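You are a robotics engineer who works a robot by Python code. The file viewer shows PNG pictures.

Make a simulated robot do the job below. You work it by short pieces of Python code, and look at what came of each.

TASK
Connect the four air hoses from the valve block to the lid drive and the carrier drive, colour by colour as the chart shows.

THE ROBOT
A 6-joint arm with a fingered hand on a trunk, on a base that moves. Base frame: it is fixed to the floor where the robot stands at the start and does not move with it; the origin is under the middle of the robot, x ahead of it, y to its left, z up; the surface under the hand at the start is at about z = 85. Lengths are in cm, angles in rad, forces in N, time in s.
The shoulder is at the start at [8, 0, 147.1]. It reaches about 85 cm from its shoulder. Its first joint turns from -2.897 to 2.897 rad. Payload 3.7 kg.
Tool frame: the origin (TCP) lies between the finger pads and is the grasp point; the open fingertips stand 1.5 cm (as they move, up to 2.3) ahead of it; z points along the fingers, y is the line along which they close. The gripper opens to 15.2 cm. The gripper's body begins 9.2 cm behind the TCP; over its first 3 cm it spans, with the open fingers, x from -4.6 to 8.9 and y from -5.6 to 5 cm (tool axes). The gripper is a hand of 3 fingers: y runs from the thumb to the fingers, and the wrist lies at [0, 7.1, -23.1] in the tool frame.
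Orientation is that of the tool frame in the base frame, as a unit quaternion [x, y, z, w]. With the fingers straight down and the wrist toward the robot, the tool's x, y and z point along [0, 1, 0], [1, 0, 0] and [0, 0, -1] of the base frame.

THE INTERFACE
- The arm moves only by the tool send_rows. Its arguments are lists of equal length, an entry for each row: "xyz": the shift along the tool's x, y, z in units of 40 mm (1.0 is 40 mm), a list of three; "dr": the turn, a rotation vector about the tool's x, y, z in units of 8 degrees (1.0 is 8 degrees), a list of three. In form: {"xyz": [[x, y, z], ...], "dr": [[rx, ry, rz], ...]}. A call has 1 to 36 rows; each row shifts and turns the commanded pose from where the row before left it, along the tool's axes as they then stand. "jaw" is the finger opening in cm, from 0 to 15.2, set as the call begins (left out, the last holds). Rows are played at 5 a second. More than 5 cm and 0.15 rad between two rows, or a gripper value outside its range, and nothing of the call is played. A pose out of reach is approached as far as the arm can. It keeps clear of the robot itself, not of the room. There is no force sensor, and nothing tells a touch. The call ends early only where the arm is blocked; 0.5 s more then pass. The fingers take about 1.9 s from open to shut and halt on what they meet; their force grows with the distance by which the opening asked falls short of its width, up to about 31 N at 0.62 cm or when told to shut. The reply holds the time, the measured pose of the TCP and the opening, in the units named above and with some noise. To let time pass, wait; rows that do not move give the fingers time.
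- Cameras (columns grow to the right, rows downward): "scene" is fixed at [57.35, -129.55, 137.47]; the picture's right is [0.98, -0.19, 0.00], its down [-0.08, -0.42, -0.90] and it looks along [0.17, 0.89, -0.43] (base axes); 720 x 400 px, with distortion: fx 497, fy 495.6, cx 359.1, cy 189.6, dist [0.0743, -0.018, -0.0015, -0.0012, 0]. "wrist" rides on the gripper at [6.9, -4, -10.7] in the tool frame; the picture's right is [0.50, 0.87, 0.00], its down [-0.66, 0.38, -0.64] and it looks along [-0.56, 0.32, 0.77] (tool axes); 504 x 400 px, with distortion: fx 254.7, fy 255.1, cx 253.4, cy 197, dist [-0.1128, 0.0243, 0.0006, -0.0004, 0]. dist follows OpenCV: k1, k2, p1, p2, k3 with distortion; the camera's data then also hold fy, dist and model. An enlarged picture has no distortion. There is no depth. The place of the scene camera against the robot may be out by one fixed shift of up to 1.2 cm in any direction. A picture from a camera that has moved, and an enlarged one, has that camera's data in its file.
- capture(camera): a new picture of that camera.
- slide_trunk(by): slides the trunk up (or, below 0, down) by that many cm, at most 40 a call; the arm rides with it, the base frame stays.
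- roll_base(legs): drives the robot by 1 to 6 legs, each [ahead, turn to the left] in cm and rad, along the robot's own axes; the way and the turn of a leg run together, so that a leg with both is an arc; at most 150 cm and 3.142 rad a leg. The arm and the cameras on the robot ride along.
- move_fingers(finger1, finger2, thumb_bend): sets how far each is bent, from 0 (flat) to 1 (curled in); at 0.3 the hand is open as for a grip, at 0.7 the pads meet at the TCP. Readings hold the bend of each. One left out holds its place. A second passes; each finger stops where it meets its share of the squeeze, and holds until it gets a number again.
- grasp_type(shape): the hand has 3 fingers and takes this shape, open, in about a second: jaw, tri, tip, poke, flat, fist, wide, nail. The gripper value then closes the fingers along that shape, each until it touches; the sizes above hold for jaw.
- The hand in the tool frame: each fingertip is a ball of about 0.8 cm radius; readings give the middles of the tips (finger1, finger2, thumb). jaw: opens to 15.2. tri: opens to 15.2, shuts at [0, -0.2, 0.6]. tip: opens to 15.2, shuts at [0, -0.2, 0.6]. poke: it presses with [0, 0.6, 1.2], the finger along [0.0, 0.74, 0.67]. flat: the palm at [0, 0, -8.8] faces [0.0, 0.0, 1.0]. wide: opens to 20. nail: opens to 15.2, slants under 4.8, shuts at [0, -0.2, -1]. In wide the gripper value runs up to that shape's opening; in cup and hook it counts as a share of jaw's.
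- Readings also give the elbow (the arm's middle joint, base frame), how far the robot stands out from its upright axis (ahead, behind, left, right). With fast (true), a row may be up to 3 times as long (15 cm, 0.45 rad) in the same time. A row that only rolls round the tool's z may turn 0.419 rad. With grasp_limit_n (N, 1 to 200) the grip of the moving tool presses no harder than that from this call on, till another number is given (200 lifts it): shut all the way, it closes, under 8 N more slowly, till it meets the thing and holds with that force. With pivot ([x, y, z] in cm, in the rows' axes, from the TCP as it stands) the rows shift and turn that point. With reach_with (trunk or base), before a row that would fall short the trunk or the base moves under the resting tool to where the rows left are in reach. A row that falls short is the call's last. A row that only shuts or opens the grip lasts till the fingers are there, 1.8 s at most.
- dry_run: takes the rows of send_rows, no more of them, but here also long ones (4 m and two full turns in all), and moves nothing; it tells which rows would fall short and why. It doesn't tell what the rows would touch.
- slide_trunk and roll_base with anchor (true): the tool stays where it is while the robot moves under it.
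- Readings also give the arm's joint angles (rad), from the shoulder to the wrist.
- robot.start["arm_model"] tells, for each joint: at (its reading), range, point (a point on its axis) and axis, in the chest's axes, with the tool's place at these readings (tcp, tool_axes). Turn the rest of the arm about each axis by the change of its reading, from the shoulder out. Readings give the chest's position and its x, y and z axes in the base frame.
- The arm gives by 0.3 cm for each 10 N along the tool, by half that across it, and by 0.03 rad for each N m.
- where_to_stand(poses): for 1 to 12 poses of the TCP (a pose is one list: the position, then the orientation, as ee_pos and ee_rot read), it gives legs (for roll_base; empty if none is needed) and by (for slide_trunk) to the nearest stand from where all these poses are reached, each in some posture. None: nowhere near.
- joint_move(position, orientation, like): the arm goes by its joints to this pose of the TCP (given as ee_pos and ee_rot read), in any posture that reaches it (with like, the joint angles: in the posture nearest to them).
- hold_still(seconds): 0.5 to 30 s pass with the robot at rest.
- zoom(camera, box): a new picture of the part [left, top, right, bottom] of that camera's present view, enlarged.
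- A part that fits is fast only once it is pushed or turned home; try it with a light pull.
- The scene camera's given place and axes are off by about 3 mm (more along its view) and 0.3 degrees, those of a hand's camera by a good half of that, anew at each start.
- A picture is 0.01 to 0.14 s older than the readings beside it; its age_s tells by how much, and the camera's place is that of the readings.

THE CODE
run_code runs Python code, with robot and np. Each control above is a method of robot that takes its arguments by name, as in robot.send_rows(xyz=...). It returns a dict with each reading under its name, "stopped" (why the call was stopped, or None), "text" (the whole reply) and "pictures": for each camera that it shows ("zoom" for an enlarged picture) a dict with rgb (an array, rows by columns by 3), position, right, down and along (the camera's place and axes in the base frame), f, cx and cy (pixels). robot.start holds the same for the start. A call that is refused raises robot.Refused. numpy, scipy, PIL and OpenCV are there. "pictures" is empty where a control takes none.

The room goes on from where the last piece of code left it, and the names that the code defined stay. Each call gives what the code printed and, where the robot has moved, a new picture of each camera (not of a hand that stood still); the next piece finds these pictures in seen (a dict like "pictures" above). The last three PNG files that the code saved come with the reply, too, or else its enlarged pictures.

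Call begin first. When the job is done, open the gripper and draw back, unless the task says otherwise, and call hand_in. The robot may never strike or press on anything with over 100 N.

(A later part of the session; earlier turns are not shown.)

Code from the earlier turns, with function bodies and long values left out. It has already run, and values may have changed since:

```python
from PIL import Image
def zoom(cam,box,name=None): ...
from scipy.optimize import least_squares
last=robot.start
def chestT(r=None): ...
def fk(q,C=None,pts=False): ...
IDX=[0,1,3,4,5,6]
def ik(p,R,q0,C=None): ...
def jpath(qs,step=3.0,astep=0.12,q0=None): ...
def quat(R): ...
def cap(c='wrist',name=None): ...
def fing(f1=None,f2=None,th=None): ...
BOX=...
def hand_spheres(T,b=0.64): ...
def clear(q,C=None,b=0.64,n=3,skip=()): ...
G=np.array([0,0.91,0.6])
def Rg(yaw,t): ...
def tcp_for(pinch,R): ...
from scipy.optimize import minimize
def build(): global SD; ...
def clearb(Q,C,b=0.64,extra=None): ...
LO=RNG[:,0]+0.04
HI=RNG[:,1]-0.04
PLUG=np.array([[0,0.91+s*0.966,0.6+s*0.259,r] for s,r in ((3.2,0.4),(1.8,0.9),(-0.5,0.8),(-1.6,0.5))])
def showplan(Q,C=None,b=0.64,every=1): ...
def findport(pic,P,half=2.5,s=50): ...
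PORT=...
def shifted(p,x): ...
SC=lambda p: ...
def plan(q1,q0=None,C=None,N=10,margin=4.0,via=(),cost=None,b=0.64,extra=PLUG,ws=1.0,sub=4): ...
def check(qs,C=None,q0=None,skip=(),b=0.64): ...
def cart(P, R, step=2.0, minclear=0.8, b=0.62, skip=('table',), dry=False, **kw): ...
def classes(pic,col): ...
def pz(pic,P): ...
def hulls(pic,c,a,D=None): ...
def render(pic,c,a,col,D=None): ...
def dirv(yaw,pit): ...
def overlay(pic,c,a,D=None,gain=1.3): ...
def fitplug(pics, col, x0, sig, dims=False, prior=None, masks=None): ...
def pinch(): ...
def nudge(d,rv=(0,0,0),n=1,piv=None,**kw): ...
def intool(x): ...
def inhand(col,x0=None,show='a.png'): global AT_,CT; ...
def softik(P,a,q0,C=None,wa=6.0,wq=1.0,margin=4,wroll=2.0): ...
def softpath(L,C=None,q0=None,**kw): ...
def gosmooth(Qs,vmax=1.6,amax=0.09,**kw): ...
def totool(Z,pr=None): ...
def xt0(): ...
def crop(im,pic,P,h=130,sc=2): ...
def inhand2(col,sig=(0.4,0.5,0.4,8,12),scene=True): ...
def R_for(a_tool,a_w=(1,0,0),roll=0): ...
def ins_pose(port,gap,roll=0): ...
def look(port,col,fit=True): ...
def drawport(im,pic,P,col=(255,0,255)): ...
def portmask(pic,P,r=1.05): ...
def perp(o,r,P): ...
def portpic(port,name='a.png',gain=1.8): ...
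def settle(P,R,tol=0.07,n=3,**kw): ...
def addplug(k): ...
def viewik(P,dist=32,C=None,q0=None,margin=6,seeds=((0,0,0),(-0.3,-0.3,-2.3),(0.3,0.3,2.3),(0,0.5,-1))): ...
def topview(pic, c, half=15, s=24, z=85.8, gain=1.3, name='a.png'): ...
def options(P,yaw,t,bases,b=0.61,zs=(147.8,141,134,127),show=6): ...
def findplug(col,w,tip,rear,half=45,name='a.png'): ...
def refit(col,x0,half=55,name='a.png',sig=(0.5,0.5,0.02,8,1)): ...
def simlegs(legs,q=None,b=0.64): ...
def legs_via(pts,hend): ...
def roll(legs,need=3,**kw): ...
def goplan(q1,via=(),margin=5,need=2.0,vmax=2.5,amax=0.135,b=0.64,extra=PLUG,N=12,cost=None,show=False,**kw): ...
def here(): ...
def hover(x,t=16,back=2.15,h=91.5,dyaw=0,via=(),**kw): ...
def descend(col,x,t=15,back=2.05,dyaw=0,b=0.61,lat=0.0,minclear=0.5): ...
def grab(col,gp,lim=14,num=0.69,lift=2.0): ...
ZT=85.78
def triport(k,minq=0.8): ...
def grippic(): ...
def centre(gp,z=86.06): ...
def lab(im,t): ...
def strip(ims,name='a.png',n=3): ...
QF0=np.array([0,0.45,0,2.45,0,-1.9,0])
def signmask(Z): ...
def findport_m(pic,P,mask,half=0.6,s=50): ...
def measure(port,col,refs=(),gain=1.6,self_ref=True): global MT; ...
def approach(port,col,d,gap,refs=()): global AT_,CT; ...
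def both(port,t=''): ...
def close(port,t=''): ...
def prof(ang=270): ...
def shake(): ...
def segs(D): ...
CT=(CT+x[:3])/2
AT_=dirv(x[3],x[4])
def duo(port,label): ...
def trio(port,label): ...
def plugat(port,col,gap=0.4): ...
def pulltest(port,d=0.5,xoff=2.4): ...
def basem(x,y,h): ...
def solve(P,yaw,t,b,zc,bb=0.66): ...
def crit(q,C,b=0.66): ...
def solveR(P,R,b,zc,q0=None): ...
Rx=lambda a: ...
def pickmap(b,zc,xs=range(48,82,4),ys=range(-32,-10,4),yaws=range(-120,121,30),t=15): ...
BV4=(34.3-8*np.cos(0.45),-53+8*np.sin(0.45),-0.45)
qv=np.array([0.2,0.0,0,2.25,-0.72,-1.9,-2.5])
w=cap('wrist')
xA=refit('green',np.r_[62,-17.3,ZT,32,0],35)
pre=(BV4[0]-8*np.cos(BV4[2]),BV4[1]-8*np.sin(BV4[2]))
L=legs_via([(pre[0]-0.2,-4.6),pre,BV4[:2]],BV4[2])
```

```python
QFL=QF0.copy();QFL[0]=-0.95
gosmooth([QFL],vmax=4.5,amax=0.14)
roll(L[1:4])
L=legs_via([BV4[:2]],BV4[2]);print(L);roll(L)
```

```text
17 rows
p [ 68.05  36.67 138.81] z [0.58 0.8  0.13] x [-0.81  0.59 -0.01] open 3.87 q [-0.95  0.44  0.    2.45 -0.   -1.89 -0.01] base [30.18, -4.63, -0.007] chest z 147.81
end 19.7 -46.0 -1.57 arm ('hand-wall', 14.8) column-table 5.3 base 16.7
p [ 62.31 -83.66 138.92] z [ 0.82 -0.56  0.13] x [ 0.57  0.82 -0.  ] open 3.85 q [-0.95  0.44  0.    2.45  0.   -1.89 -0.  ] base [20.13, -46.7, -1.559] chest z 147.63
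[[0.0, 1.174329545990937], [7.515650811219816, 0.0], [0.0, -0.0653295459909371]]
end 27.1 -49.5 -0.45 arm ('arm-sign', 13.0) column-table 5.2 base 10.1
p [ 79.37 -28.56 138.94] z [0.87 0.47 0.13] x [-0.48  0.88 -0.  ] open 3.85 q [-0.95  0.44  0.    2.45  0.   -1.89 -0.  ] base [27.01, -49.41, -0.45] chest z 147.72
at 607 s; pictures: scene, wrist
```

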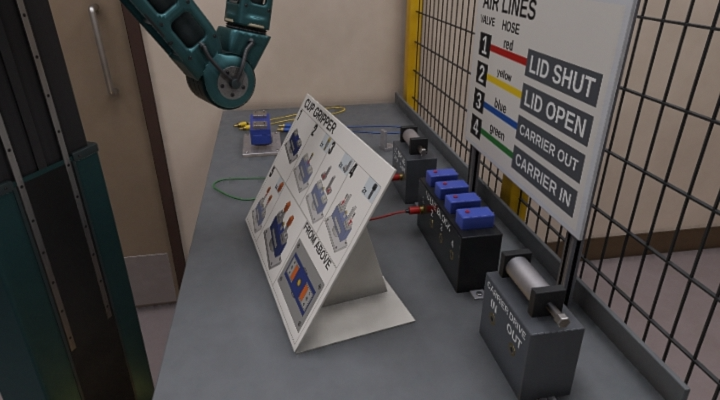

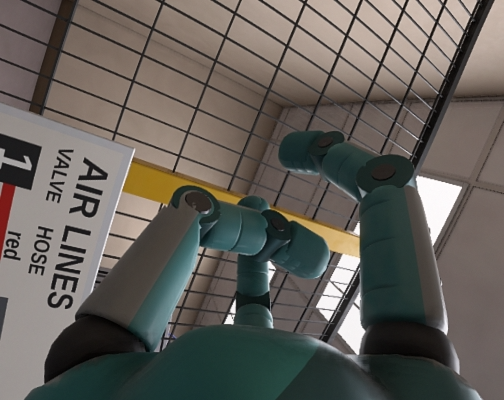

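```python
print(PLUG,LO,HI)
b,z=here();print(b,z)
def qat(P,yaw,t,q0=None):
    R=Rg(yaw,t);C=chestT();bb=last['robot x, y, heading'];sh=C[:3,:3]@[8,0,0]+C[:3,3];hd=np.arctan2(P[1]-sh[1],P[0]-sh[0])-bb[2];rel=(np.radians(yaw)-hd-bb[2]+np.pi)%(2*np.pi)-np.pi
    q,e=ik(tcp_for(P,R),R,q0 if q0 is not None else [-hd,0.6,0,1.0,-0.6*np.sin(rel),-1.7,-0.9*rel],C)
    print('q',q,'err',round(e,2),clear(q,C,0.66,3,('table',)));return q
qh=qat((60.4,-18.3,90),32.7,15);q4=qat((81.3,-61.6,91.2),0,15);qat((83.2,-61.6,90.3),0,14)
qm=qat((72,-24,97),10,30);qm2=qat((79.5,-37,96),0,25);qm3=qat((80.5,-52,95),0,22)
def lowcost(p,R,Q):
    g=p+R@G;a=R@np.array([0,0.966,0.259]);return 0.004*np.maximum(0,g[:,2]-98)**2+0.03*np.maximum(0,92.5-g[:,2])**2*(g[:,1]>-58)*(g[:,0]>63)+0.5*R[:,2,0]**2+0.2*a[:,2]**2
Q=plan(q4,q0=qh,via=(qm,qm2,qm3),margin=4,N=14,cost=lowcost,b=0.66);showplan(Q,b=0.66,every=1);check(Q[1:],q0=qh,b=0.66,skip=('table',))
```

```text
[[ 0.    4.    1.43  0.4 ]
 [ 0.    2.65  1.07  0.9 ]
 [ 0.    0.43  0.47  0.8 ]
 [ 0.   -0.64  0.19  0.5 ]] [-2.82 -1.11  0.    0.5  -2.82 -1.97 -2.96] [2.82 2.12 0.   2.53 2.82 0.92 2.96]
[(27.01, -49.41, -0.45)] (147.72,)
q [-1.38  0.42  0.    1.15  0.16 -1.98  0.39] err 0.0 [('hand-sign', 6.8), ('hand-wbox', 6.8), ('arm-sign', 7.3)]
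q [-0.27  0.59  0.    0.91 -0.08 -1.92 -0.19] err 0.0 [('arm-sign', 1.0), ('hand-sign', 2.8), ('hand-valve', 2.8)]
q [-0.28  0.73  0.    0.59 -0.08 -1.77 -0.17] err 0.0 [('hand-valve', 0.9), ('hand-valves', 2.3), ('arm-sign', 2.4)]
q [-1.18  0.37  0.    1.46  0.1  -1.98  0.59] err 0.0 [('hand-sign', 1.2), ('arm-sign', 1.4), ('hand-wbox', 9.8)]
q [-0.83  0.43  0.    1.34  0.1  -2.01  0.41] err 0.2 [('arm-sign', 2.5), ('hand-sign', 3.1), ('hand-valve', 5.5)]
q [-0.48  0.39  0.    1.34  0.01 -2.01  0.03] err 1.33 [('arm-sign', 1.4), ('hand-sign', 2.0), ('hand-valve', 3.6)]
[-1.38  0.42  0.    1.15  0.16 -1.98  0.39] [ 59.5 -18.9  90.3] [ 0.22  0.14 -0.97] [('hand-table', 4.2), ('hand-sign', 6.8)]
[-1.33  0.46  0.    1.18  0.16 -1.98  0.44] [ 63.3 -18.6  92.6] [ 0.28  0.14 -0.95] [('hand-wbox', 3.8), ('arm-sign', 6.1)]
[-1.28  0.47  0.    1.17  0.16 -1.98  0.48] [ 65.6 -19.8  93.2] [ 0.3   0.12 -0.95] [('hand-wbox', 4.2), ('arm-sign', 4.8)]
[-1.23  0.49  0.    1.18  0.16 -1.97  0.5 ] [ 68.1 -20.5  94.3] [ 0.33  0.11 -0.94] [('arm-sign', 4.0), ('hand-sign', 4.7)]
[-1.19  0.51  0.    1.19  0.16 -1.97  0.5 ] [ 70.8 -21.1  95.7] [ 0.36  0.12 -0.92] [('arm-sign', 3.8), ('hand-sign', 4.1)]
[-1.14  0.53  0.    1.2   0.16 -1.95  0.49] [ 73.6 -21.9  97. ] [ 0.4   0.13 -0.91] [('hand-sign', 3.9), ('arm-sign', 4.0)]
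[-1.08  0.54  0.    1.22  0.15 -1.94  0.45] [ 75.9 -23.3  97.8] [ 0.43  0.15 -0.89] [('hand-sign', 3.7), ('arm-sign', 4.1)]
[-1.03  0.53  0.    1.24  0.15 -1.95  0.39] [ 77.5 -25.3  98.1] [ 0.44  0.16 -0.89] [('hand-sign', 3.7), ('arm-sign', 4.1)]
[-0.98  0.52  0.    1.27  0.15 -1.97  0.31] [ 78.  -26.9  98.2] [ 0.43  0.19 -0.89] [('hand-sign', 3.8), ('arm-sign', 4.0)]
[-0.93  0.5   0.    1.31  0.15 -1.98  0.23] [ 78.6 -28.2  98.3] [ 0.43  0.23 -0.88] [('arm-sign', 3.8), ('hand-sign', 3.9)]
[-0.88  0.47  0.    1.34  0.17 -1.98  0.15] [ 79.  -29.7  98.3] [ 0.43  0.27 -0.86] [('arm-sign', 3.6), ('hand-sign', 4.0)]
[-0.81  0.44  0.    1.36  0.17 -1.98  0.11] [ 79.5 -32.9  97.7] [ 0.43  0.26 -0.86] [('arm-sign', 3.1), ('hand-sign', 4.1)]
[-0.72  0.42  0.    1.35  0.16 -1.98  0.09] [ 80.  -37.4  96.3] [ 0.43  0.22 -0.88] [('arm-sign', 2.3), ('hand-valve', 3.7)]
[-0.54  0.43  0.    1.24 -0.01 -1.98  0.13] [ 80.  -50.8  93.1] [ 0.38 -0.06 -0.92] [('arm-sign', 0.6), ('hand-plugv1', 2.7)]
[-0.4   0.5   0.    1.07 -0.08 -1.98 -0.05] [ 79.8 -56.8  92. ] [ 0.29 -0.06 -0.96] [('arm-sign', 0.6), ('hand-sign', 3.2)]
[-0.27  0.59  0.    0.91 -0.08 -1.92 -0.19] [ 80.3 -61.6  91.5] [ 0.26  0.   -0.97] [('arm-sign', 1.0), ('hand-sign', 2.8)]
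min clear [('arm-sign', 0.6), ('hand-plugv1', 1.3), ('hand-sign', 2.8), ('hand-valve', 2.8), ('hand-wbox', 3.8)]
at 607 s; pictures: none, as the robot has not moved
```

```python
def lowcost(p,R,Q,zmax=103):
    g=p+R@G;a=R@np.array([0,0.966,0.259]);return 0.002*np.maximum(0,g[:,2]-zmax)**2+0.03*np.maximum(0,93.5-g[:,2])**2*(g[:,1]>-58)*(g[:,0]>65)+0.5*R[:,2,0]**2+0.1*a[:,2]**2
def plan2(q1,q0,via,N=16,margin=3.5,k=8,cost=lowcost,b=0.66,extra=PLUG):
    # as plan, with a k times stronger clearance term and a slower fall of the margin to the ends
    return plan(q1,q0=q0,via=via,margin=margin,N=N,cost=(lambda p,R,Q:cost(p,R,Q)/k) if cost else None,b=b,ws=1.0/k,extra=extra)
q4h=qat((82.3,-61.6,94.5),0,19)
v1=qat((73,-21,98),15,28);v2=qat((83,-36,101),10,30);v3=qat((84,-52,102),0,32)
Q=plan2(q4h,qh,(v1,v2,v3));showplan(Q,b=0.66,every=1);check(Q[1:],q0=qh,b=0.66,skip=('table',))
```

```text
q [-0.27  0.54  0.    1.11 -0.07 -2.01 -0.2 ] err 0.13 [('hand-valve', 2.1), ('arm-sign', 2.5), ('hand-sign', 2.9)]
q [-1.2   0.48  0.    1.33  0.1  -1.99  0.52] err 0.0 [('hand-sign', 3.6), ('arm-sign', 4.3), ('hand-wbox', 7.6)]
q [-0.82  0.48  0.    1.4   0.03 -2.01  0.2 ] err 1.29 [('hand-lidc', 2.8), ('arm-sign', 4.4), ('hand-lid', 4.4)]
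q [-0.48  0.37  0.    1.58  0.   -2.01  0.03] err 2.15 [('hand-valves', 1.6), ('hand-sign', 2.4), ('arm-sign', 3.7)]
[-1.38  0.42  0.    1.15  0.16 -1.98  0.39] [ 59.5 -18.9  90.3] [ 0.22  0.14 -0.97] [('hand-table', 4.2), ('hand-sign', 6.8)]
[-1.33  0.45  0.    1.18  0.14 -1.99  0.38] [ 63.  -18.4  92.5] [ 0.27  0.17 -0.95] [('hand-wbox', 4.0), ('arm-sign', 6.2)]
[-1.29  0.47  0.    1.2   0.12 -1.99  0.35] [ 65.8 -18.8  94. ] [ 0.3   0.18 -0.94] [('hand-wbox', 3.6), ('arm-sign', 5.3)]
[-1.24  0.49  0.    1.2   0.11 -2.    0.32] [ 68.  -19.8  94.8] [ 0.32  0.18 -0.93] [('arm-sign', 4.4), ('hand-sign', 4.5)]
[-1.19  0.5   0.    1.21  0.09 -1.99  0.28] [ 70.4 -20.6  95.7] [ 0.35  0.19 -0.92] [('arm-sign', 3.7), ('hand-sign', 3.7)]
[-1.15  0.52  0.    1.22  0.08 -1.97  0.24] [ 73.  -21.3  96.8] [ 0.38  0.21 -0.9 ] [('hand-sign', 3.5), ('arm-sign', 3.6)]
[-1.1   0.53  0.    1.23  0.06 -1.95  0.2 ] [ 75.5 -22.5  97.7] [ 0.42  0.23 -0.88] [('hand-sign', 3.5), ('arm-sign', 3.9)]
[-1.05  0.53  0.    1.24  0.05 -1.96  0.15] [ 77.  -24.5  98. ] [ 0.42  0.22 -0.88] [('hand-sign', 3.5), ('arm-sign', 4.0)]
[-1.    0.51  0.    1.26  0.04 -1.99  0.1 ] [ 77.4 -26.9  97.6] [ 0.41  0.21 -0.89] [('hand-sign', 3.5), ('arm-sign', 3.7)]
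[-0.95  0.5   0.    1.28  0.03 -2.    0.05] [ 77.9 -29.   97.5] [ 0.4   0.21 -0.89] [('arm-sign', 3.5), ('hand-sign', 3.8)]
[-0.91  0.48  0.    1.3   0.03 -2.01  0.  ] [ 78.7 -30.7  97.6] [ 0.4   0.23 -0.89] [('arm-sign', 3.5), ('hand-sign', 3.8)]
[-0.86  0.47  0.    1.33  0.03 -2.01 -0.06] [ 79.4 -32.3  97.9] [ 0.41  0.25 -0.88] [('arm-sign', 3.5), ('hand-sign', 3.8)]
[-0.81  0.46  0.    1.36  0.03 -2.01 -0.11] [ 80.3 -34.3  98.2] [ 0.42  0.26 -0.87] [('arm-sign', 3.5), ('hand-sign', 3.9)]
[-0.75  0.45  0.    1.38  0.04 -2.01 -0.16] [ 80.8 -36.2  98.4] [ 0.43  0.28 -0.86] [('arm-sign', 3.5), ('hand-lidc', 3.8)]
[-0.7   0.44  0.    1.41  0.07 -2.   -0.23] [ 81.1 -37.5  98.7] [ 0.43  0.32 -0.84] [('arm-sign', 3.5), ('hand-sign', 3.6)]
[-0.63  0.41  0.    1.43  0.1  -2.01 -0.32] [ 80.8 -39.3  98.5] [ 0.41  0.38 -0.83] [('hand-sign', 3.0), ('hand-valve', 3.1)]
[-0.48  0.42  0.    1.33  0.03 -2.01 -0.37] [ 80.4 -47.8  95.5] [ 0.38  0.27 -0.89] [('arm-sign', 1.9), ('hand-valve', 2.4)]
[-0.27  0.54  0.    1.11 -0.07 -2.01 -0.2 ] [ 81.3 -61.6  94.7] [ 0.33  0.   -0.94] [('hand-valve', 2.1), ('arm-sign', 2.5)]
min clear [('hand-valve', 1.7), ('arm-sign', 1.9), ('hand-valves', 2.8), ('hand-sign', 2.9), ('hand-plugv1', 3.3)]
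at 607 s; pictures: none, as the robot has not moved
```

```python
QCARRY=Q.copy()
qh2=qat((60.4,-18.3,89.5),32.7,15)
goplan(qh2,via=(np.array([-1.4,0.6,0,1.7,0.1,-1.9,0.3]),),b=0.61,extra=None,need=3,vmax=3)
x=refit('green',xA,50)
x,gp=descend('green',x,t=15,back=1.7)
```

```text
q [-1.38  0.42  0.    1.13  0.16 -1.96  0.39] err 0.0 [('hand-sign', 6.8), ('hand-wbox', 6.8), ('arm-sign', 7.1)]
min clear [('hand-sign', 4.5), ('hand-wbox', 4.5), ('arm-sign', 5.3), ('hand-lever', 6.3), ('hand-brk', 10.0)]
27 rows
p [ 59.42 -18.75  89.82] z [ 0.22  0.14 -0.97] x [-0.54  0.84 -0.  ] open 3.85 q [-1.38  0.43  0.    1.11  0.16 -1.96  0.38] base [27.01, -49.41, -0.45] chest z 147.74
plug [ 61.79 -17.44  85.81  32.98   2.03] 238
[0.61, 0.61, 1.0] [[2.22, 1.26, 0.6], [-2.23, 1.33, 0.51], [-0.01, 2.98, -4.08]] 3.84
cart: worst ('hand-wbox', 6.5) ikerr 0.0 q [-1.38  0.43  0.    1.05  0.15 -1.89  0.36]
  pinch [ 60.4  -18.39  88.01] ang err [ 0.2  -0.03  0.11]
  settled [ 60.4  -18.39  88.01]
plug [ 61.67 -17.43  85.79  32.58   1.58] 264
pinch [ 60.34 -18.29  86.41] want [ 60.23 -18.35  85.79] off [-0.11 -0.06]
at 615 s; pictures: scene, wrist, a.png
```

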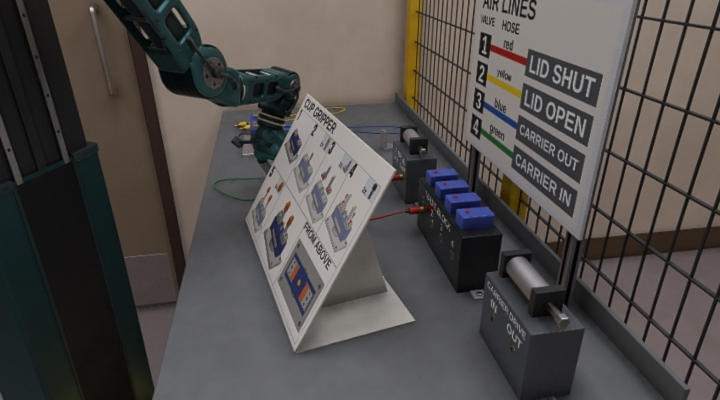

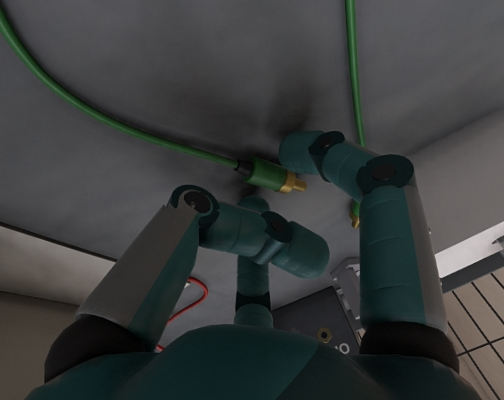

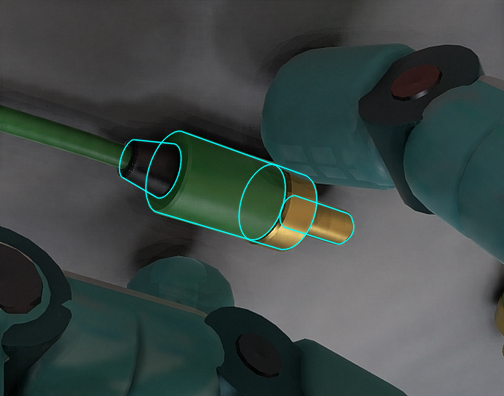

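```python
def grab(gp,z=86.06,lift=1.6):
    centre(gp,z);i1=lab(grippic(),'centred')
    fing(0.74,0.74,None);i2=lab(grippic(),'0.74')
    nudge((0,0,lift),n=4);print(last['fingertips'],pinch());i3=lab(grippic(),'lifted')
    strip([i1,i2,i3],'b.png')
def fithand(col,init=False,sig=(0.2,0.5,0.3,8,8),scene=False):
    global CT,AT_
    if init:CT=np.array([0,2.45,1.4]);AT_=dirv(91,15)
    x,Zs=inhand2(col,sig=sig,scene=scene);CT=x[:3].copy();AT_=dirv(x[3],x[4]);print('tips',last['fingertips'][:2]);return x
grab(gp+[0.04,0.02,0],86.03)
xh=fithand('green',True)
```

```text
[ 60.29 -18.36  85.91]
[0.64, 0.64, 1.0] [[1.71, 1.02, 0.53], [-1.8, 1.05, 0.43], [-0.01, 3.05, -3.94]] 3.77
[0.65, 0.64, 1.0] [[1.56, 0.92, 0.57], [-1.71, 1.01, 0.63], [-0.01, 3.05, -3.94]] 3.77
[0.65, 0.63, 1.0] [[1.5, 0.94, 0.67], [-1.75, 1.17, 0.7], [-0.01, 3.05, -3.94]] 3.79
[0.66, 0.67, 1.0] [[1.25, 0.7, 0.74], [-1.17, 0.69, 0.75], [0.03, 2.87, -4.01]] 3.81
[[1.25, 0.7, 0.73], [-1.34, 0.64, 0.72], [0.05, 3.02, -3.93]] [ 60.3  -18.38  87.45]
in hand [ 0.13  2.32  1.34 90.09 12.86] 301
tips [[1.25, 0.7, 0.73], [-1.34, 0.64, 0.72]]
at 622 s; pictures: scene, wrist, b.png, a.png
```

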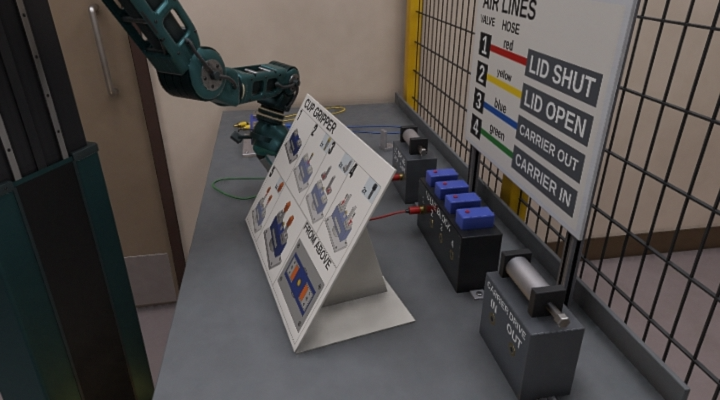

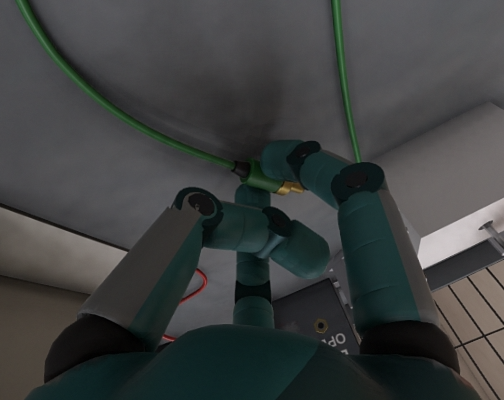

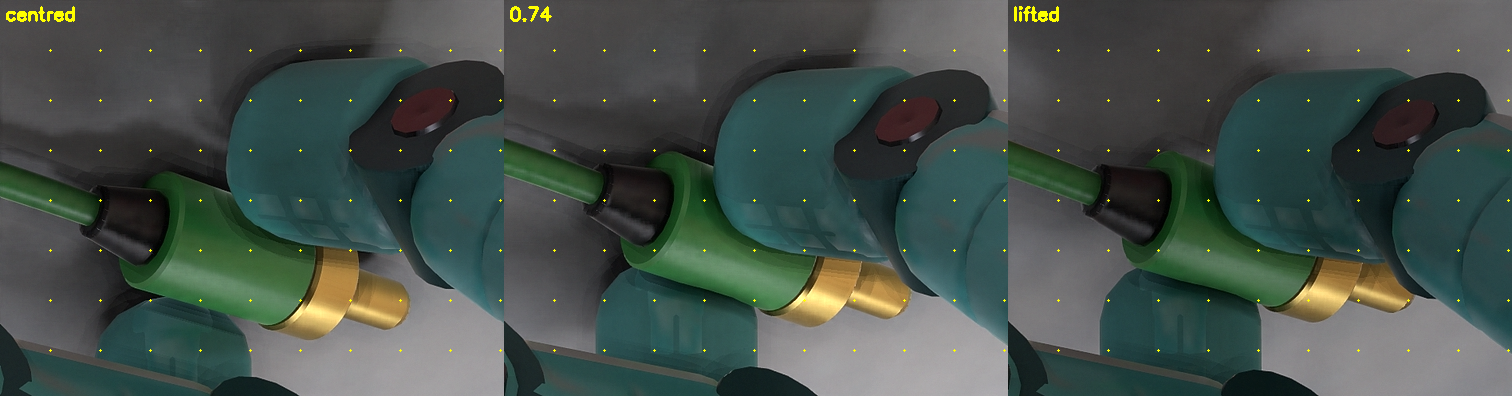

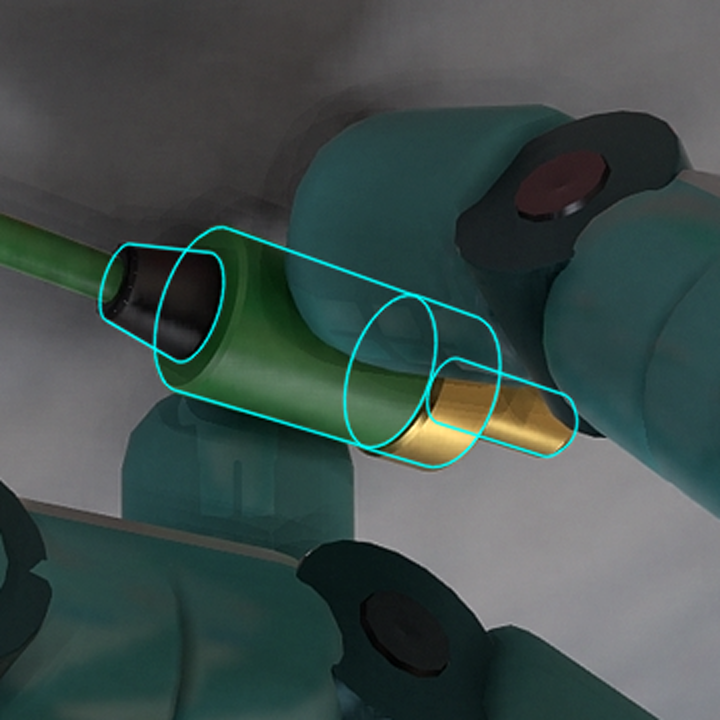

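```python
QC=QCARRY.copy();QC[:,5]=np.maximum(QC[:,5],-1.995)
print(check(QC[:8],b=0.66,skip=('table',)))
gosmooth(QC[:8],vmax=1.3,amax=0.07)
Image.fromarray(lab(grippic(),'1')).save('a.png');print(last['fingertips'])
```

```text
min clear [('hand-wbox', 3.3), ('hand-sign', 3.4), ('arm-sign', 3.7), ('hand-lid', 6.2), ('hand-lever', 6.5)]
3.3
25 rows
p [ 76.79 -24.5   98.12] z [ 0.43  0.22 -0.88] x [-0.44  0.9   0.01] open 3.81 q [-1.05  0.53  0.    1.23  0.04 -1.96  0.16] base [27.01, -49.41, -0.45] chest z 147.69
[[1.25, 0.7, 0.73], [-1.34, 0.64, 0.72], [0.05, 3.02, -3.93]]
at 628 s; pictures: scene, wrist, a.png
```

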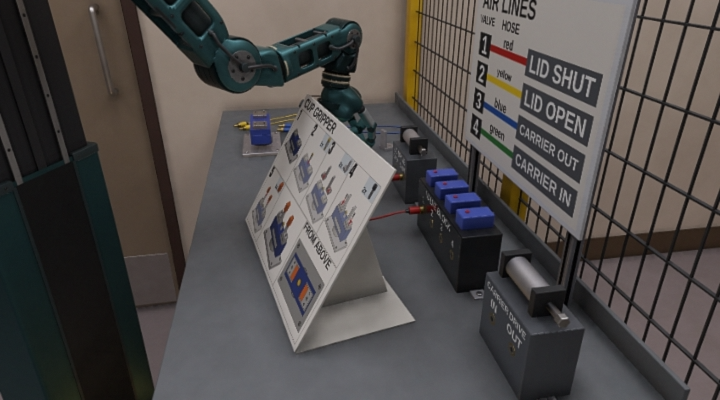

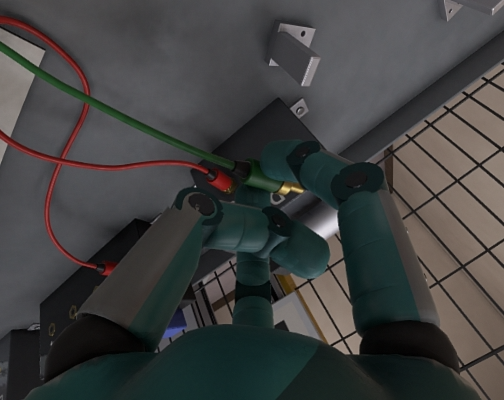

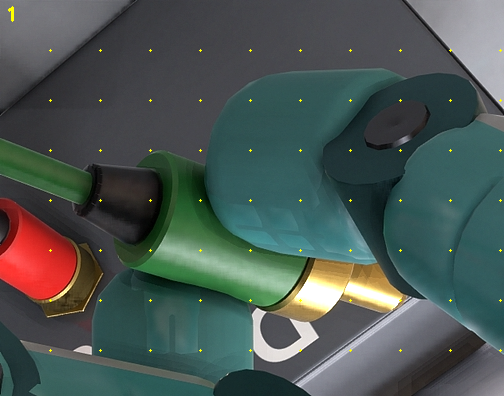

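```python
def yawcost(yaw,w=1.0):
    def c(p,R,Q):
        a=R@np.array([0,0.966,0.259]);return lowcost(p,R,Q)+w*(np.arctan2(a[:,1],a[:,0])-np.radians(yaw))**2
    return c
def show2(Q,b=0.66):
    C=chestT()
    for q in Q:
        T=fk(q,C);a=T[:3,:3]@np.array([0,0.966,0.259]);print(q,(T[:3,3]+T[:3,:3]@G).round(1),'yaw/pitch',round(np.degrees(np.arctan2(a[1],a[0]))),round(np.degrees(np.arcsin(a[2]))),'roll',round(T[2,0],2),clear(q,C,b,2,('table',)))
def plan3(q1,q0=None,via=(),N=12,margin=3.5,k=6,cost=lowcost,b=0.66,extra=PLUG):
    # joint 1 runs evenly from start to end, so that the optimiser cannot skip the tight part
    q0=np.array(last['joint angles']) if q0 is None else np.array(q0);C=chestT();q1=np.array(q1)
    K=np.array([q0,*via,q1]);j=np.linspace(q0[0],q1[0],N+2);sg=np.sign(q1[0]-q0[0])
    Q=np.array([np.interp(j*sg,K[:,0]*sg,K[:,i]) for i in range(7)]).T;FR=[1,3,4,5,6];W=np.array([1.5,1,0.7,0.7,0.5]);sub=2
    n=(N+1)*sub-1;u=np.arange(1,n+1)/(n+1);A=np.array([np.interp(u*(N+1),np.arange(N+2),e) for e in np.eye(N+2)]).T
    def cst(Q):
        d,p,R=clearb(Q,C,b,extra);return k*0.02*(np.maximum(0,margin-d)**3).sum(1)/2+(cost(p,R,Q) if cost else 0)
    def f(x):
        Z=Q.copy();Z[1:-1,FR]=x.reshape(N,5);dq=np.diff(Z[:,FR],axis=0)*W;v=(dq**2).sum()*N*3;g=2*(dq[:-1]-dq[1:])*W*N*3
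        B=np.repeat((A@Z)[:,None],6,1);h=1e-4
        for i,jj in enumerate(FR):B[:,i+1,jj]+=h
        c=cst(B.reshape(-1,7)).reshape(n,6);return v+c[:,0].sum(),(g+(A.T@((c[:,1:]-c[:,:1])/h))[1:-1]).ravel()
    lo=LO.copy();lo[5]=-1.99
    s=minimize(f,np.clip(Q[1:-1][:,FR],lo[FR],HI[FR]).ravel(),jac=True,method='L-BFGS-B',bounds=list(zip(np.tile(lo[FR],N),np.tile(HI[FR],N))),options=dict(maxiter=300))
    Q[1:-1,FR]=s.x.reshape(N,5);return Q
q4h=qat((82.3,-61.6,93.6),0,18)
Q=plan3(q4h,via=(QC[12],),cost=yawcost(-15,0.6));show2(Q);check(Q[1:],b=0.66,skip=('table',))
```

```text
q [-0.27  0.56  0.    1.04 -0.07 -1.98 -0.2 ] err 0.0 [('hand-valve', 2.0), ('arm-sign', 2.2), ('hand-sign', 3.2)]
[-1.05  0.53  0.    1.23  0.04 -1.96  0.16] [ 78.  -23.8  97.9] yaw/pitch 26 13 roll 0.01 [('hand-sign', 3.6), ('arm-sign', 4.1)]
[-0.99  0.54  0.    1.19  0.12 -1.97  0.26] [ 78.6 -26.2  97. ] yaw/pitch 17 10 roll 0.05 [('arm-sign', 3.7), ('hand-sign', 4.1)]
[-0.93  0.56  0.    1.14  0.2  -1.98  0.3 ] [ 78.7 -27.9  96.3] yaw/pitch 12 7 roll 0.11 [('arm-sign', 3.3), ('hand-plugls', 4.5)]
[-0.87  0.57  0.    1.1   0.28 -1.99  0.27] [ 78.7 -28.8  95.9] yaw/pitch 10 3 roll 0.18 [('arm-sign', 3.2), ('hand-plugls', 4.2)]
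[-0.81  0.58  0.    1.06  0.36 -1.99  0.19] [ 78.8 -29.1  96. ] yaw/pitch 11 2 roll 0.28 [('arm-sign', 3.0), ('hand-plugls', 4.1)]
[-0.75  0.6   0.    1.02  0.43 -1.99  0.06] [ 79.1 -29.1  96.6] yaw/pitch 14 2 roll 0.39 [('arm-sign', 2.9), ('hand-plugls', 4.3)]
[-0.69  0.62  0.    0.99  0.48 -1.99 -0.09] [ 80.1 -29.3  98.1] yaw/pitch 17 5 roll 0.49 [('arm-sign', 3.0), ('hand-lid', 4.0)]
[-0.63  0.63  0.    0.95  0.49 -1.99 -0.25] [ 80.7 -30.7  98.6] yaw/pitch 21 8 roll 0.54 [('arm-sign', 3.0), ('hand-lid', 3.6)]
[-0.57  0.64  0.    0.9   0.46 -1.99 -0.4 ] [ 80.8 -33.   98.4] yaw/pitch 24 10 roll 0.56 [('arm-sign', 3.0), ('hand-lidc', 3.7)]
[-0.51  0.65  0.    0.85  0.39 -1.99 -0.54] [ 80.5 -36.2  97.4] yaw/pitch 28 10 roll 0.55 [('hand-valves', 2.8), ('arm-sign', 2.9)]
[-0.45  0.66  0.    0.81  0.29 -1.99 -0.69] [ 79.8 -40.   96.3] yaw/pitch 32 10 roll 0.53 [('arm-sign', 2.6), ('hand-valve', 2.7)]
[-0.39  0.66  0.    0.8   0.13 -1.99 -0.74] [ 79.8 -45.8  94.7] yaw/pitch 33 6 roll 0.43 [('hand-plugv1', 2.1), ('hand-valve', 2.2)]
[-0.33  0.62  0.    0.84 -0.06 -1.99 -0.51] [ 79.5 -54.9  91.8] yaw/pitch 20 -3 roll 0.19 [('arm-sign', 1.6), ('hand-sign', 2.6)]
[-0.27  0.56  0.    1.04 -0.07 -1.98 -0.2 ] [ 82.3 -61.6  93.6] yaw/pitch 0 3 roll 0.0 [('hand-valve', 2.0), ('arm-sign', 2.2)]
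min clear [('arm-sign', 1.6), ('hand-valve', 2.0), ('hand-plugv1', 2.1), ('hand-sign', 2.6), ('hand-valves', 2.8)]
at 628 s; pictures: none, as the robot has not moved
```

```python
def lane(ys,yaw=-10,q0=None,C=None,x0=80,z0=96,margin=3.2,b=0.66,extra=PLUG,wy=4,wr=8):
    q=np.array(last['joint angles']) if q0 is None else np.array(q0);C=chestT() if C is None else C;Q=[];lo=LO.copy();lo[5]=-1.985
    yaws=np.broadcast_to(yaw,len(ys))
    for y,yw in zip(ys,yaws):
        qp=q.copy()
        def res(x):
            qq=np.zeros(7);qq[IDX]=x;d,p,R=clearb(qq,C,b,extra);g=p[0]+R[0]@G;a=R[0]@np.array([0,0.966,0.259])
            return np.r_[3*(g[1]-y),0.1*(g[0]-x0),0.15*(g[2]-z0),wy*(np.arctan2(a[1],a[0])-np.radians(yw)),1.5*a[2],wr*R[0][2,0],1.0*(x-qp[IDX]),np.maximum(0,margin-d[0])**1.5*0.6]
        s=least_squares(res,np.clip(q[IDX],lo[IDX]+1e-3,HI[IDX]-1e-3),bounds=(lo[IDX],HI[IDX]),max_nfev=80,diff_step=1e-4);q=np.zeros(7);q[IDX]=s.x;Q.append(q)
    return np.array(Q)
Q=lane([-25,-28,-32,-36,-40,-44,-48,-52,-56,-59,-61.6],yaw=[10,-5,-15,-15,-15,-15,-15,-15,-10,-5,0]);show2(Q);check(Q,b=0.66,skip=('table',))
```

```text
[-1.04  0.61  0.    1.04  0.12 -1.91  0.41] [ 78.8 -25.   96.4] yaw/pitch 11 9 roll 0.0 [('arm-sign', 4.0), ('hand-plugls', 4.8)]
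[-0.98  0.64  0.    0.98  0.22 -1.93  0.64] [ 78.8 -28.   96. ] yaw/pitch -4 4 roll 0.0 [('arm-sign', 4.2), ('hand-plugls', 4.5)]
[-0.89  0.63  0.    1.01  0.3  -1.96  0.76] [ 79.  -32.   95.8] yaw/pitch -15 0 roll -0.0 [('arm-sign', 3.7), ('hand-plugls', 4.2)]
[-0.81  0.62  0.    1.03  0.27 -1.98  0.69] [ 80.4 -36.   95.8] yaw/pitch -15 0 roll -0.0 [('arm-sign', 3.4), ('hand-lid', 3.8)]
[-0.7   0.66  0.    0.83  0.3  -1.98  0.59] [ 79.2 -40.   93.2] yaw/pitch -17 -8 roll -0.01 [('arm-sign', 2.9), ('hand-plugv1', 3.4)]
[-0.59  0.75  0.    0.5   0.32 -1.98  0.45] [ 75.4 -44.   90.8] yaw/pitch -17 -21 roll -0.01 [('arm-sign', 3.0), ('hand-sign', 3.6)]
[-0.51  0.76  0.    0.5   0.24 -1.98  0.35] [ 76.6 -48.   90.8] yaw/pitch -16 -19 roll -0.01 [('hand-plugv1', 2.7), ('arm-sign', 3.1)]
[-0.44  0.8   0.    0.5   0.18 -1.98  0.28] [ 79.2 -52.   92.4] yaw/pitch -16 -16 roll -0.0 [('hand-valve', 3.1), ('hand-plugv1', 3.8)]
[-0.37  0.8   0.    0.5   0.08 -1.98  0.12] [ 79.2 -56.   92.1] yaw/pitch -11 -15 roll -0.0 [('hand-valve', 3.4), ('arm-sign', 4.4)]
[-0.32  0.8   0.    0.5  -0.02 -1.98 -0.03] [ 79.1 -59.   92.3] yaw/pitch -6 -14 roll -0.0 [('hand-sign', 3.7), ('hand-valve', 3.8)]
[-0.28  0.81  0.    0.5  -0.11 -1.98 -0.17] [ 79.1 -61.6  92.7] yaw/pitch 0 -14 roll 0.0 [('hand-sign', 3.3), ('hand-valve', 4.3)]
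min clear [('hand-plugv1', 2.3), ('arm-sign', 2.9), ('hand-valve', 3.1), ('hand-sign', 3.3), ('hand-lid', 3.8)]
at 628 s; pictures: none, as the robot has not moved
```

```python
def addhose(k,dy=(-1,1.5)):
    P=PORT[k];BOX['hose'+k]=((74,81.3),(P[1]+dy[0],P[1]+dy[1]),(85,90.6))
addhose('v1');addhose('ls',(-3,1));build()
Q=lane([-25,-28,-32,-36,-39,-42,-45,-48,-51,-54,-57,-59.5,-61.6],yaw=[10,-5,-12,-12,-12,-12,-12,-12,-12,-10,-8,-4,0],margin=3.0);show2(Q);check(Q,b=0.66,skip=('table',))
```

```text
[-1.04  0.61  0.    1.04  0.12 -1.91  0.41] [ 78.8 -25.   96.4] yaw/pitch 11 9 roll 0.0 [('arm-sign', 4.0), ('hand-plugls', 4.8)]
[-0.98  0.65  0.    0.98  0.22 -1.92  0.64] [ 79. -28.  96.] yaw/pitch -4 4 roll 0.0 [('arm-sign', 4.2), ('hand-plugls', 4.5)]
[-0.89  0.63  0.    1.    0.28 -1.97  0.71] [ 79.1 -32.   95.8] yaw/pitch -12 0 roll -0.0 [('arm-sign', 3.7), ('hand-plugls', 4.2)]
[-0.81  0.62  0.    1.02  0.25 -1.98  0.63] [ 80.6 -36.   95.6] yaw/pitch -13 1 roll -0.0 [('arm-sign', 3.4), ('hand-lid', 3.7)]
[-0.74  0.61  0.    0.95  0.25 -1.98  0.57] [ 79.8 -39.   93.6] yaw/pitch -13 -3 roll -0.01 [('arm-sign', 2.7), ('hand-hosev1', 3.7)]
[-0.7   0.58  0.    1.02  0.26 -1.98  0.74] [ 80.1 -42.   94.1] yaw/pitch -24 -1 roll -0.05 [('arm-sign', 2.6), ('hand-plugv1', 2.7)]
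[-0.7   0.37  0.    1.43  0.13 -1.98  0.67] [ 80.  -45.   96.1] yaw/pitch -22 13 roll -0.01 [('arm-sign', 2.4), ('hand-sign', 2.5)]
[-0.65  0.37  0.    1.45  0.11 -1.98  0.68] [ 80.3 -48.   96.2] yaw/pitch -25 14 roll -0.02 [('arm-sign', 2.4), ('hand-sign', 2.4)]
[-0.6   0.36  0.    1.49  0.05 -1.98  0.64] [ 81.1 -51.   97.3] yaw/pitch -26 17 roll -0.04 [('hand-sign', 2.3), ('arm-sign', 2.5)]
[-0.55  0.36  0.    1.48  0.02 -1.98  0.63] [ 81.3 -54.   97.5] yaw/pitch -29 18 roll -0.07 [('hand-sign', 2.2), ('arm-sign', 2.4)]
[-0.5   0.37  0.    1.47 -0.01 -1.98  0.61] [ 81.5 -57.   97.6] yaw/pitch -30 18 roll -0.09 [('hand-sign', 2.2), ('arm-sign', 2.3)]
[-0.45  0.38  0.    1.45 -0.04 -1.98  0.57] [ 81.6 -59.5  97.6] yaw/pitch -31 18 roll -0.12 [('hand-sign', 2.1), ('arm-sign', 2.3)]
[-0.42  0.39  0.    1.42 -0.07 -1.98  0.53] [ 81.6 -61.6  97.6] yaw/pitch -30 18 roll -0.14 [('hand-sign', 2.1), ('arm-sign', 2.2)]
min clear [('arm-sign', 2.0), ('hand-sign', 2.1), ('hand-valve', 2.5), ('hand-plugv1', 2.6), ('hand-hosev1', 2.8)]
at 628 s; pictures: none, as the robot has not moved
```

```python
QL=Q.copy()
Qe=lane([-53.5,-56,-58,-60,-61.6],yaw=[-20,-15,-10,-5,0],q0=QL[8],margin=2.3,wy=10,z0=94);show2(Qe);check(Qe,q0=QL[8],b=0.66,skip=('table',))
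gosmooth(QL[:8],vmax=1.0,amax=0.06)
Image.fromarray(lab(grippic(),'2')).save('a.png');print(last['fingertips'])
```

```text
[-0.49  0.37  0.    1.38  0.09 -1.98  0.44] [ 80.5 -53.5  94.5] yaw/pitch -21 11 roll -0.02 [('arm-sign', 1.5), ('hand-sign', 1.9)]
[-0.43  0.39  0.    1.34  0.05 -1.98  0.29] [ 80.8 -56.   93.9] yaw/pitch -17 10 roll -0.03 [('arm-sign', 1.3), ('hand-sign', 1.8)]
[-0.37  0.41  0.    1.28  0.   -1.98  0.13] [ 80.9 -58.   93.4] yaw/pitch -12 8 roll -0.04 [('arm-sign', 1.1), ('hand-sign', 1.8)]
[-0.31  0.46  0.    1.18 -0.03 -1.98 -0.06] [ 80.8 -60.   92.8] yaw/pitch -5 5 roll -0.01 [('arm-sign', 1.0), ('hand-sign', 1.9)]
[-0.28  0.65  0.    0.79 -0.1  -1.98 -0.19] [ 79.9 -61.6  91.6] yaw/pitch 0 -6 roll 0.0 [('arm-sign', 1.9), ('hand-sign', 2.9)]
min clear [('arm-sign', 1.0), ('hand-sign', 1.8), ('hand-valve', 2.9), ('hand-valves', 3.9), ('hand-plugv1', 5.8)]
38 rows
p [ 79.18 -47.5   96.21] z [ 0.43 -0.22 -0.88] x [ 0.43  0.9  -0.02] open 3.81 q [-0.65  0.36  0.    1.45  0.11 -1.98  0.67] base [27.01, -49.41, -0.45] chest z 147.69
[[1.25, 0.7, 0.73], [-1.34, 0.64, 0.72], [0.05, 3.02, -3.93]]
at 636 s; pictures: scene, wrist, a.png
```

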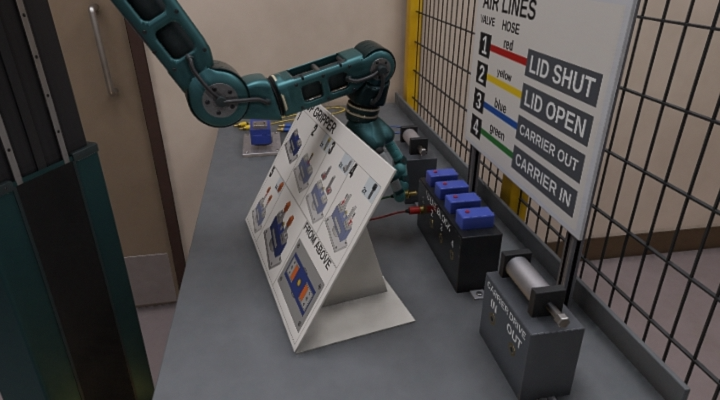

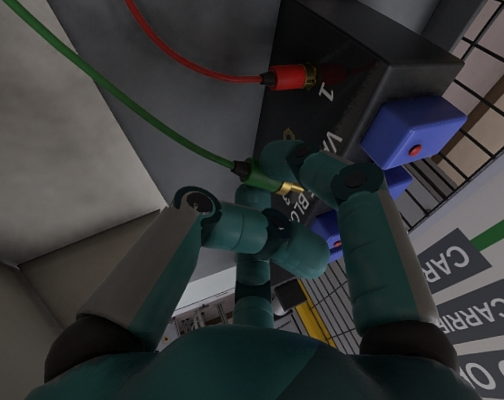

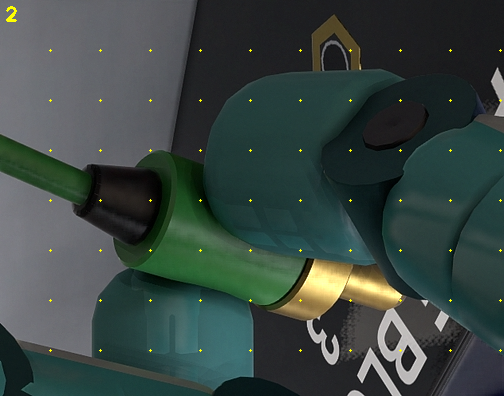

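```python
q4h=qat((82.2,-61.6,93.4),0,15)
Q=plan2(q4h,None,(QL[9],),N=8,margin=2.8,cost=yawcost(-10,0.3));show2(Q);check(Q[1:],b=0.66,skip=('table',))
Z=zoom('scene',[230,40,430,150],'b.png')
```

```text
q [-0.27  0.61  0.    0.94 -0.08 -1.98 -0.2 ] err 0.0 [('hand-valve', 1.9), ('arm-sign', 2.5), ('hand-valves', 3.1)]
[-0.65  0.36  0.    1.45  0.11 -1.98  0.67] [ 80.3 -47.9  96.1] yaw/pitch -25 14 roll -0.02 [('arm-sign', 2.4), ('hand-sign', 2.4)]
[-0.57  0.38  0.    1.46  0.   -1.98  0.77] [ 80.8 -54.6  97.7] yaw/pitch -35 19 roll -0.1 [('hand-sign', 2.7), ('arm-sign', 2.8)]
[-0.48  0.4   0.    1.41 -0.08 -1.98  0.71] [ 81.  -60.3  97.8] yaw/pitch -37 20 roll -0.17 [('arm-sign', 2.7), ('hand-sign', 2.7)]
[-0.39  0.44  0.    1.34 -0.16 -1.98  0.6 ] [ 81.3 -65.3  98. ] yaw/pitch -35 20 roll -0.24 [('hand-sign', 2.7), ('hand-valve', 2.7)]
[-0.32  0.5   0.    1.22 -0.22 -1.98  0.44] [ 81.4 -69.   97.5] yaw/pitch -30 16 roll -0.3 [('hand-sign', 2.6), ('hand-valve', 2.7)]
[-0.27  0.55  0.    1.11 -0.23 -1.98  0.25] [ 81.4 -70.1  96.3] yaw/pitch -23 10 roll -0.3 [('arm-sign', 2.7), ('hand-sign', 2.7)]
[-0.24  0.58  0.    1.02 -0.23 -1.98  0.08] [ 81.2 -69.9  95. ] yaw/pitch -16 4 roll -0.26 [('hand-valve', 2.6), ('arm-sign', 2.7)]
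[-0.22  0.61  0.    0.97 -0.2  -1.98 -0.07] [ 81.2 -68.2  94.1] yaw/pitch -9 1 roll -0.17 [('arm-sign', 2.7), ('hand-sign', 2.7)]
[-0.23  0.62  0.    0.94 -0.17 -1.98 -0.17] [ 81.3 -66.2  93.5] yaw/pitch -4 -1 roll -0.1 [('arm-sign', 2.6), ('hand-valve', 2.8)]
[-0.27  0.61  0.    0.94 -0.08 -1.98 -0.2 ] [ 82.2 -61.6  93.4] yaw/pitch 0 0 roll 0.0 [('hand-valve', 1.9), ('arm-sign', 2.5)]
min clear [('hand-valve', 1.9), ('arm-sign', 2.5), ('hand-sign', 2.5), ('hand-valves', 2.7), ('hand-plugv1', 4.5)]
at 636 s; pictures: b.png
```

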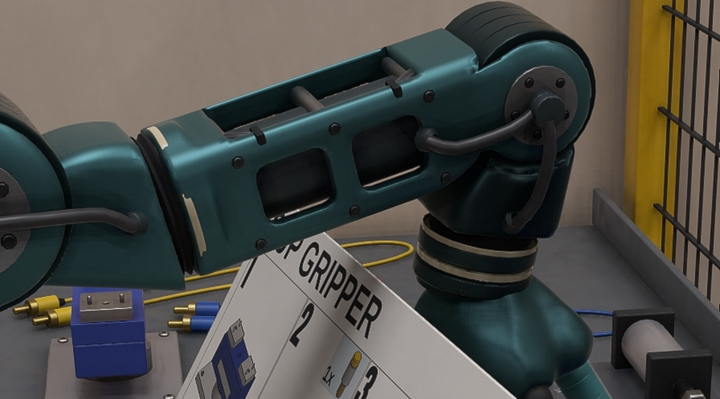

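```python
q0=np.array(last['joint angles'])
for via in ([],[QL[9]],[QL[9],np.array([-0.43,0.52,0,1.17,0.06,-1.985,0.35])],[np.array([-0.5,0.5,0,1.22,0.13,-1.985,0.55])]):
    K=np.array([q0,*via,q4h]);u=np.linspace(0,len(K)-1,7);QQ=np.array([np.interp(u,np.arange(len(K)),K[:,j]) for j in range(7)]).T
    show2(QQ[1:-1]);check(K[1:],b=0.66,skip=('table',))
```

```text
[-0.58  0.41  0.    1.36  0.08 -1.98  0.53] [ 81.6 -50.1  95.6] yaw/pitch -21 12 roll -0.04 [('arm-sign', 2.1), ('hand-valve', 2.3)]
[-0.52  0.45  0.    1.28  0.05 -1.98  0.38] [ 82.5 -52.4  95. ] yaw/pitch -16 10 roll -0.05 [('hand-valve', 1.6), ('arm-sign', 1.9)]
[-0.46  0.49  0.    1.19  0.01 -1.98  0.24] [ 83.  -54.7  94.5] yaw/pitch -12 8 roll -0.06 [('hand-valve', 1.1), ('arm-sign', 1.9)]
[-0.4   0.53  0.    1.11 -0.02 -1.98  0.09] [ 83.1 -57.1  94. ] yaw/pitch -8 6 roll -0.05 [('hand-valve', 1.1), ('arm-sign', 2.0)]
[-0.34  0.57  0.    1.03 -0.05 -1.98 -0.05] [ 82.8 -59.4  93.7] yaw/pitch -4 3 roll -0.03 [('hand-valve', 1.4), ('arm-sign', 2.3)]
min clear [('hand-valve', 1.1), ('arm-sign', 1.9), ('hand-valves', 2.3), ('hand-sign', 2.9), ('hand-plugv1', 3.9)]
[-0.61  0.36  0.    1.46  0.08 -1.98  0.66] [ 80.7 -49.9  96.6] yaw/pitch -26 15 roll -0.04 [('hand-sign', 2.4), ('arm-sign', 2.5)]
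[-0.58  0.36  0.    1.47  0.05 -1.98  0.64] [ 81.1 -51.9  97. ] yaw/pitch -27 16 roll -0.05 [('hand-sign', 2.3), ('arm-sign', 2.4)]
[-0.55  0.36  0.    1.48  0.02 -1.98  0.63] [ 81.3 -54.   97.5] yaw/pitch -29 18 roll -0.07 [('hand-sign', 2.2), ('arm-sign', 2.4)]
[-0.46  0.44  0.    1.3  -0.01 -1.98  0.35] [ 82.8 -56.6  95.8] yaw/pitch -18 12 roll -0.09 [('hand-valve', 1.1), ('arm-sign', 2.3)]
[-0.37  0.53  0.    1.12 -0.05 -1.98  0.08] [ 83.1 -59.2  94.4] yaw/pitch -9 6 roll -0.07 [('hand-valve', 1.1), ('arm-sign', 2.2)]
min clear [('hand-valve', 1.0), ('arm-sign', 2.1), ('hand-valves', 2.1), ('hand-sign', 2.2), ('hand-plugv1', 4.5)]
[-0.6   0.36  0.    1.46  0.07 -1.98  0.65] [ 80.9 -50.9  96.8] yaw/pitch -27 16 roll -0.04 [('hand-sign', 2.4), ('arm-sign', 2.5)]
[-0.55  0.36  0.    1.48  0.02 -1.98  0.63] [ 81.3 -54.   97.5] yaw/pitch -29 18 roll -0.07 [('hand-sign', 2.2), ('arm-sign', 2.4)]
[-0.49  0.44  0.    1.33  0.04 -1.98  0.49] [ 82.7 -55.1  96.2] yaw/pitch -24 13 roll -0.07 [('hand-valve', 1.2), ('hand-valves', 2.2)]
[-0.43  0.52  0.    1.17  0.06 -1.99  0.35] [ 83.6 -56.2  95.3] yaw/pitch -20 8 roll -0.04 [('hand-valve', 0.3), ('hand-valves', 1.3)]
[-0.35  0.57  0.    1.06 -0.01 -1.98  0.08] [ 83.4 -59.   94.3] yaw/pitch -10 4 roll -0.04 [('hand-valve', 0.7), ('hand-valves', 1.9)]
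min clear [('hand-valve', 0.3), ('hand-valves', 1.3), ('hand-sign', 2.2), ('arm-sign', 2.4), ('hand-plugv1', 4.5)]
[-0.6   0.41  0.    1.37  0.12 -1.98  0.63] [ 81.4 -49.5  95.9] yaw/pitch -26 12 roll -0.02 [('arm-sign', 2.3), ('hand-valve', 2.4)]
[-0.55  0.45  0.    1.29  0.12 -1.98  0.59] [ 82.3 -51.2  95.8] yaw/pitch -26 10 roll -0.03 [('hand-valve', 1.5), ('arm-sign', 2.4)]
[-0.5   0.5   0.    1.22  0.13 -1.99  0.55] [ 83.1 -53.   95.7] yaw/pitch -26 8 roll -0.03 [('hand-valve', 0.7), ('hand-valves', 1.6)]
[-0.42  0.54  0.    1.13  0.06 -1.98  0.3 ] [ 83.6 -56.   94.9] yaw/pitch -18 7 roll -0.04 [('hand-valve', 0.3), ('hand-valves', 1.4)]
[-0.35  0.57  0.    1.04 -0.01 -1.98  0.05] [ 83.3 -58.9  94.1] yaw/pitch -9 4 roll -0.03 [('hand-valve', 0.8), ('hand-valves', 2.0)]
min clear [('hand-valve', 0.3), ('hand-valves', 1.3), ('arm-sign', 2.3), ('hand-sign', 3.3), ('hand-plugv1', 4.1)]
at 636 s; pictures: none, as the robot has not moved
```

```python
def checkp(Qs,q0=None,b=0.66):
    _,QQ=jpath(Qs,0.7,0.04,q0);d,p,R=clearb(np.array(QQ),chestT(),b,PLUG);n=len(hand_spheres(np.eye(4),b))
    print('plug min',d[:,n:n+4].min().round(1),end=' ');return check(Qs,q0=q0,b=b,skip=('table',))
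Qe=[qat((81.3,-51,95.8),-22,27),qat((81.5,-54,94.6),-15,24),qat((81.6,-57,93.6),-8,21),qat((81.7,-59.5,93.0),-3,18),qat((81.6,-61.6,92.3),0,14)]
Qe=np.array(Qe);Qe[:,5]=np.maximum(Qe[:,5],-1.99);show2(Qe);checkp(Qe)
```

```text
q [-0.55  0.38  0.    1.41  0.11 -1.99  0.51] err 0.0 [('arm-sign', 2.2), ('hand-sign', 2.6), ('hand-valve', 2.6)]
q [-0.45  0.42  0.    1.32  0.08 -2.    0.28] err 0.0 [('arm-sign', 1.7), ('hand-valve', 2.5), ('hand-sign', 2.6)]
q [-0.37  0.46  0.    1.21  0.02 -2.    0.06] err 0.0 [('arm-sign', 1.4), ('hand-valve', 2.7), ('hand-sign', 2.8)]
q [-0.31  0.53  0.    1.08 -0.04 -1.99 -0.1 ] err 0.0 [('arm-sign', 1.6), ('hand-valve', 2.6), ('hand-sign', 3.2)]
q [-0.27  0.61  0.    0.9  -0.09 -1.96 -0.2 ] err 0.0 [('arm-sign', 1.9), ('hand-valve', 2.5), ('hand-sign', 3.6)]
[-0.55  0.38  0.    1.41  0.11 -1.99  0.51] [ 81.3 -51.   95.8] yaw/pitch -22 12 roll 0.0 [('arm-sign', 2.2), ('hand-valve', 2.6)]
[-0.45  0.42  0.    1.32  0.08 -1.99  0.28] [ 81.8 -54.   94.7] yaw/pitch -15 10 roll 0.0 [('arm-sign', 1.7), ('hand-valve', 2.2)]
[-0.37  0.46  0.    1.21  0.02 -1.99  0.06] [ 81.9 -57.   93.6] yaw/pitch -8 7 roll 0.0 [('arm-sign', 1.4), ('hand-valve', 2.4)]
[-0.31  0.53  0.    1.08 -0.04 -1.99 -0.1 ] [ 81.7 -59.5  93. ] yaw/pitch -3 3 roll 0.0 [('arm-sign', 1.6), ('hand-valve', 2.6)]
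[-0.27  0.61  0.    0.9  -0.09 -1.96 -0.2 ] [ 81.6 -61.6  92.3] yaw/pitch 0 -1 roll 0.0 [('arm-sign', 1.9), ('hand-valve', 2.5)]
plug min -0.1 min clear [('arm-sign', 1.4), ('hand-valve', 2.2), ('hand-sign', 2.5), ('hand-valves', 3.4), ('hand-plugv1', 4.1)]
at 636 s; pictures: none, as the robot has not moved
```

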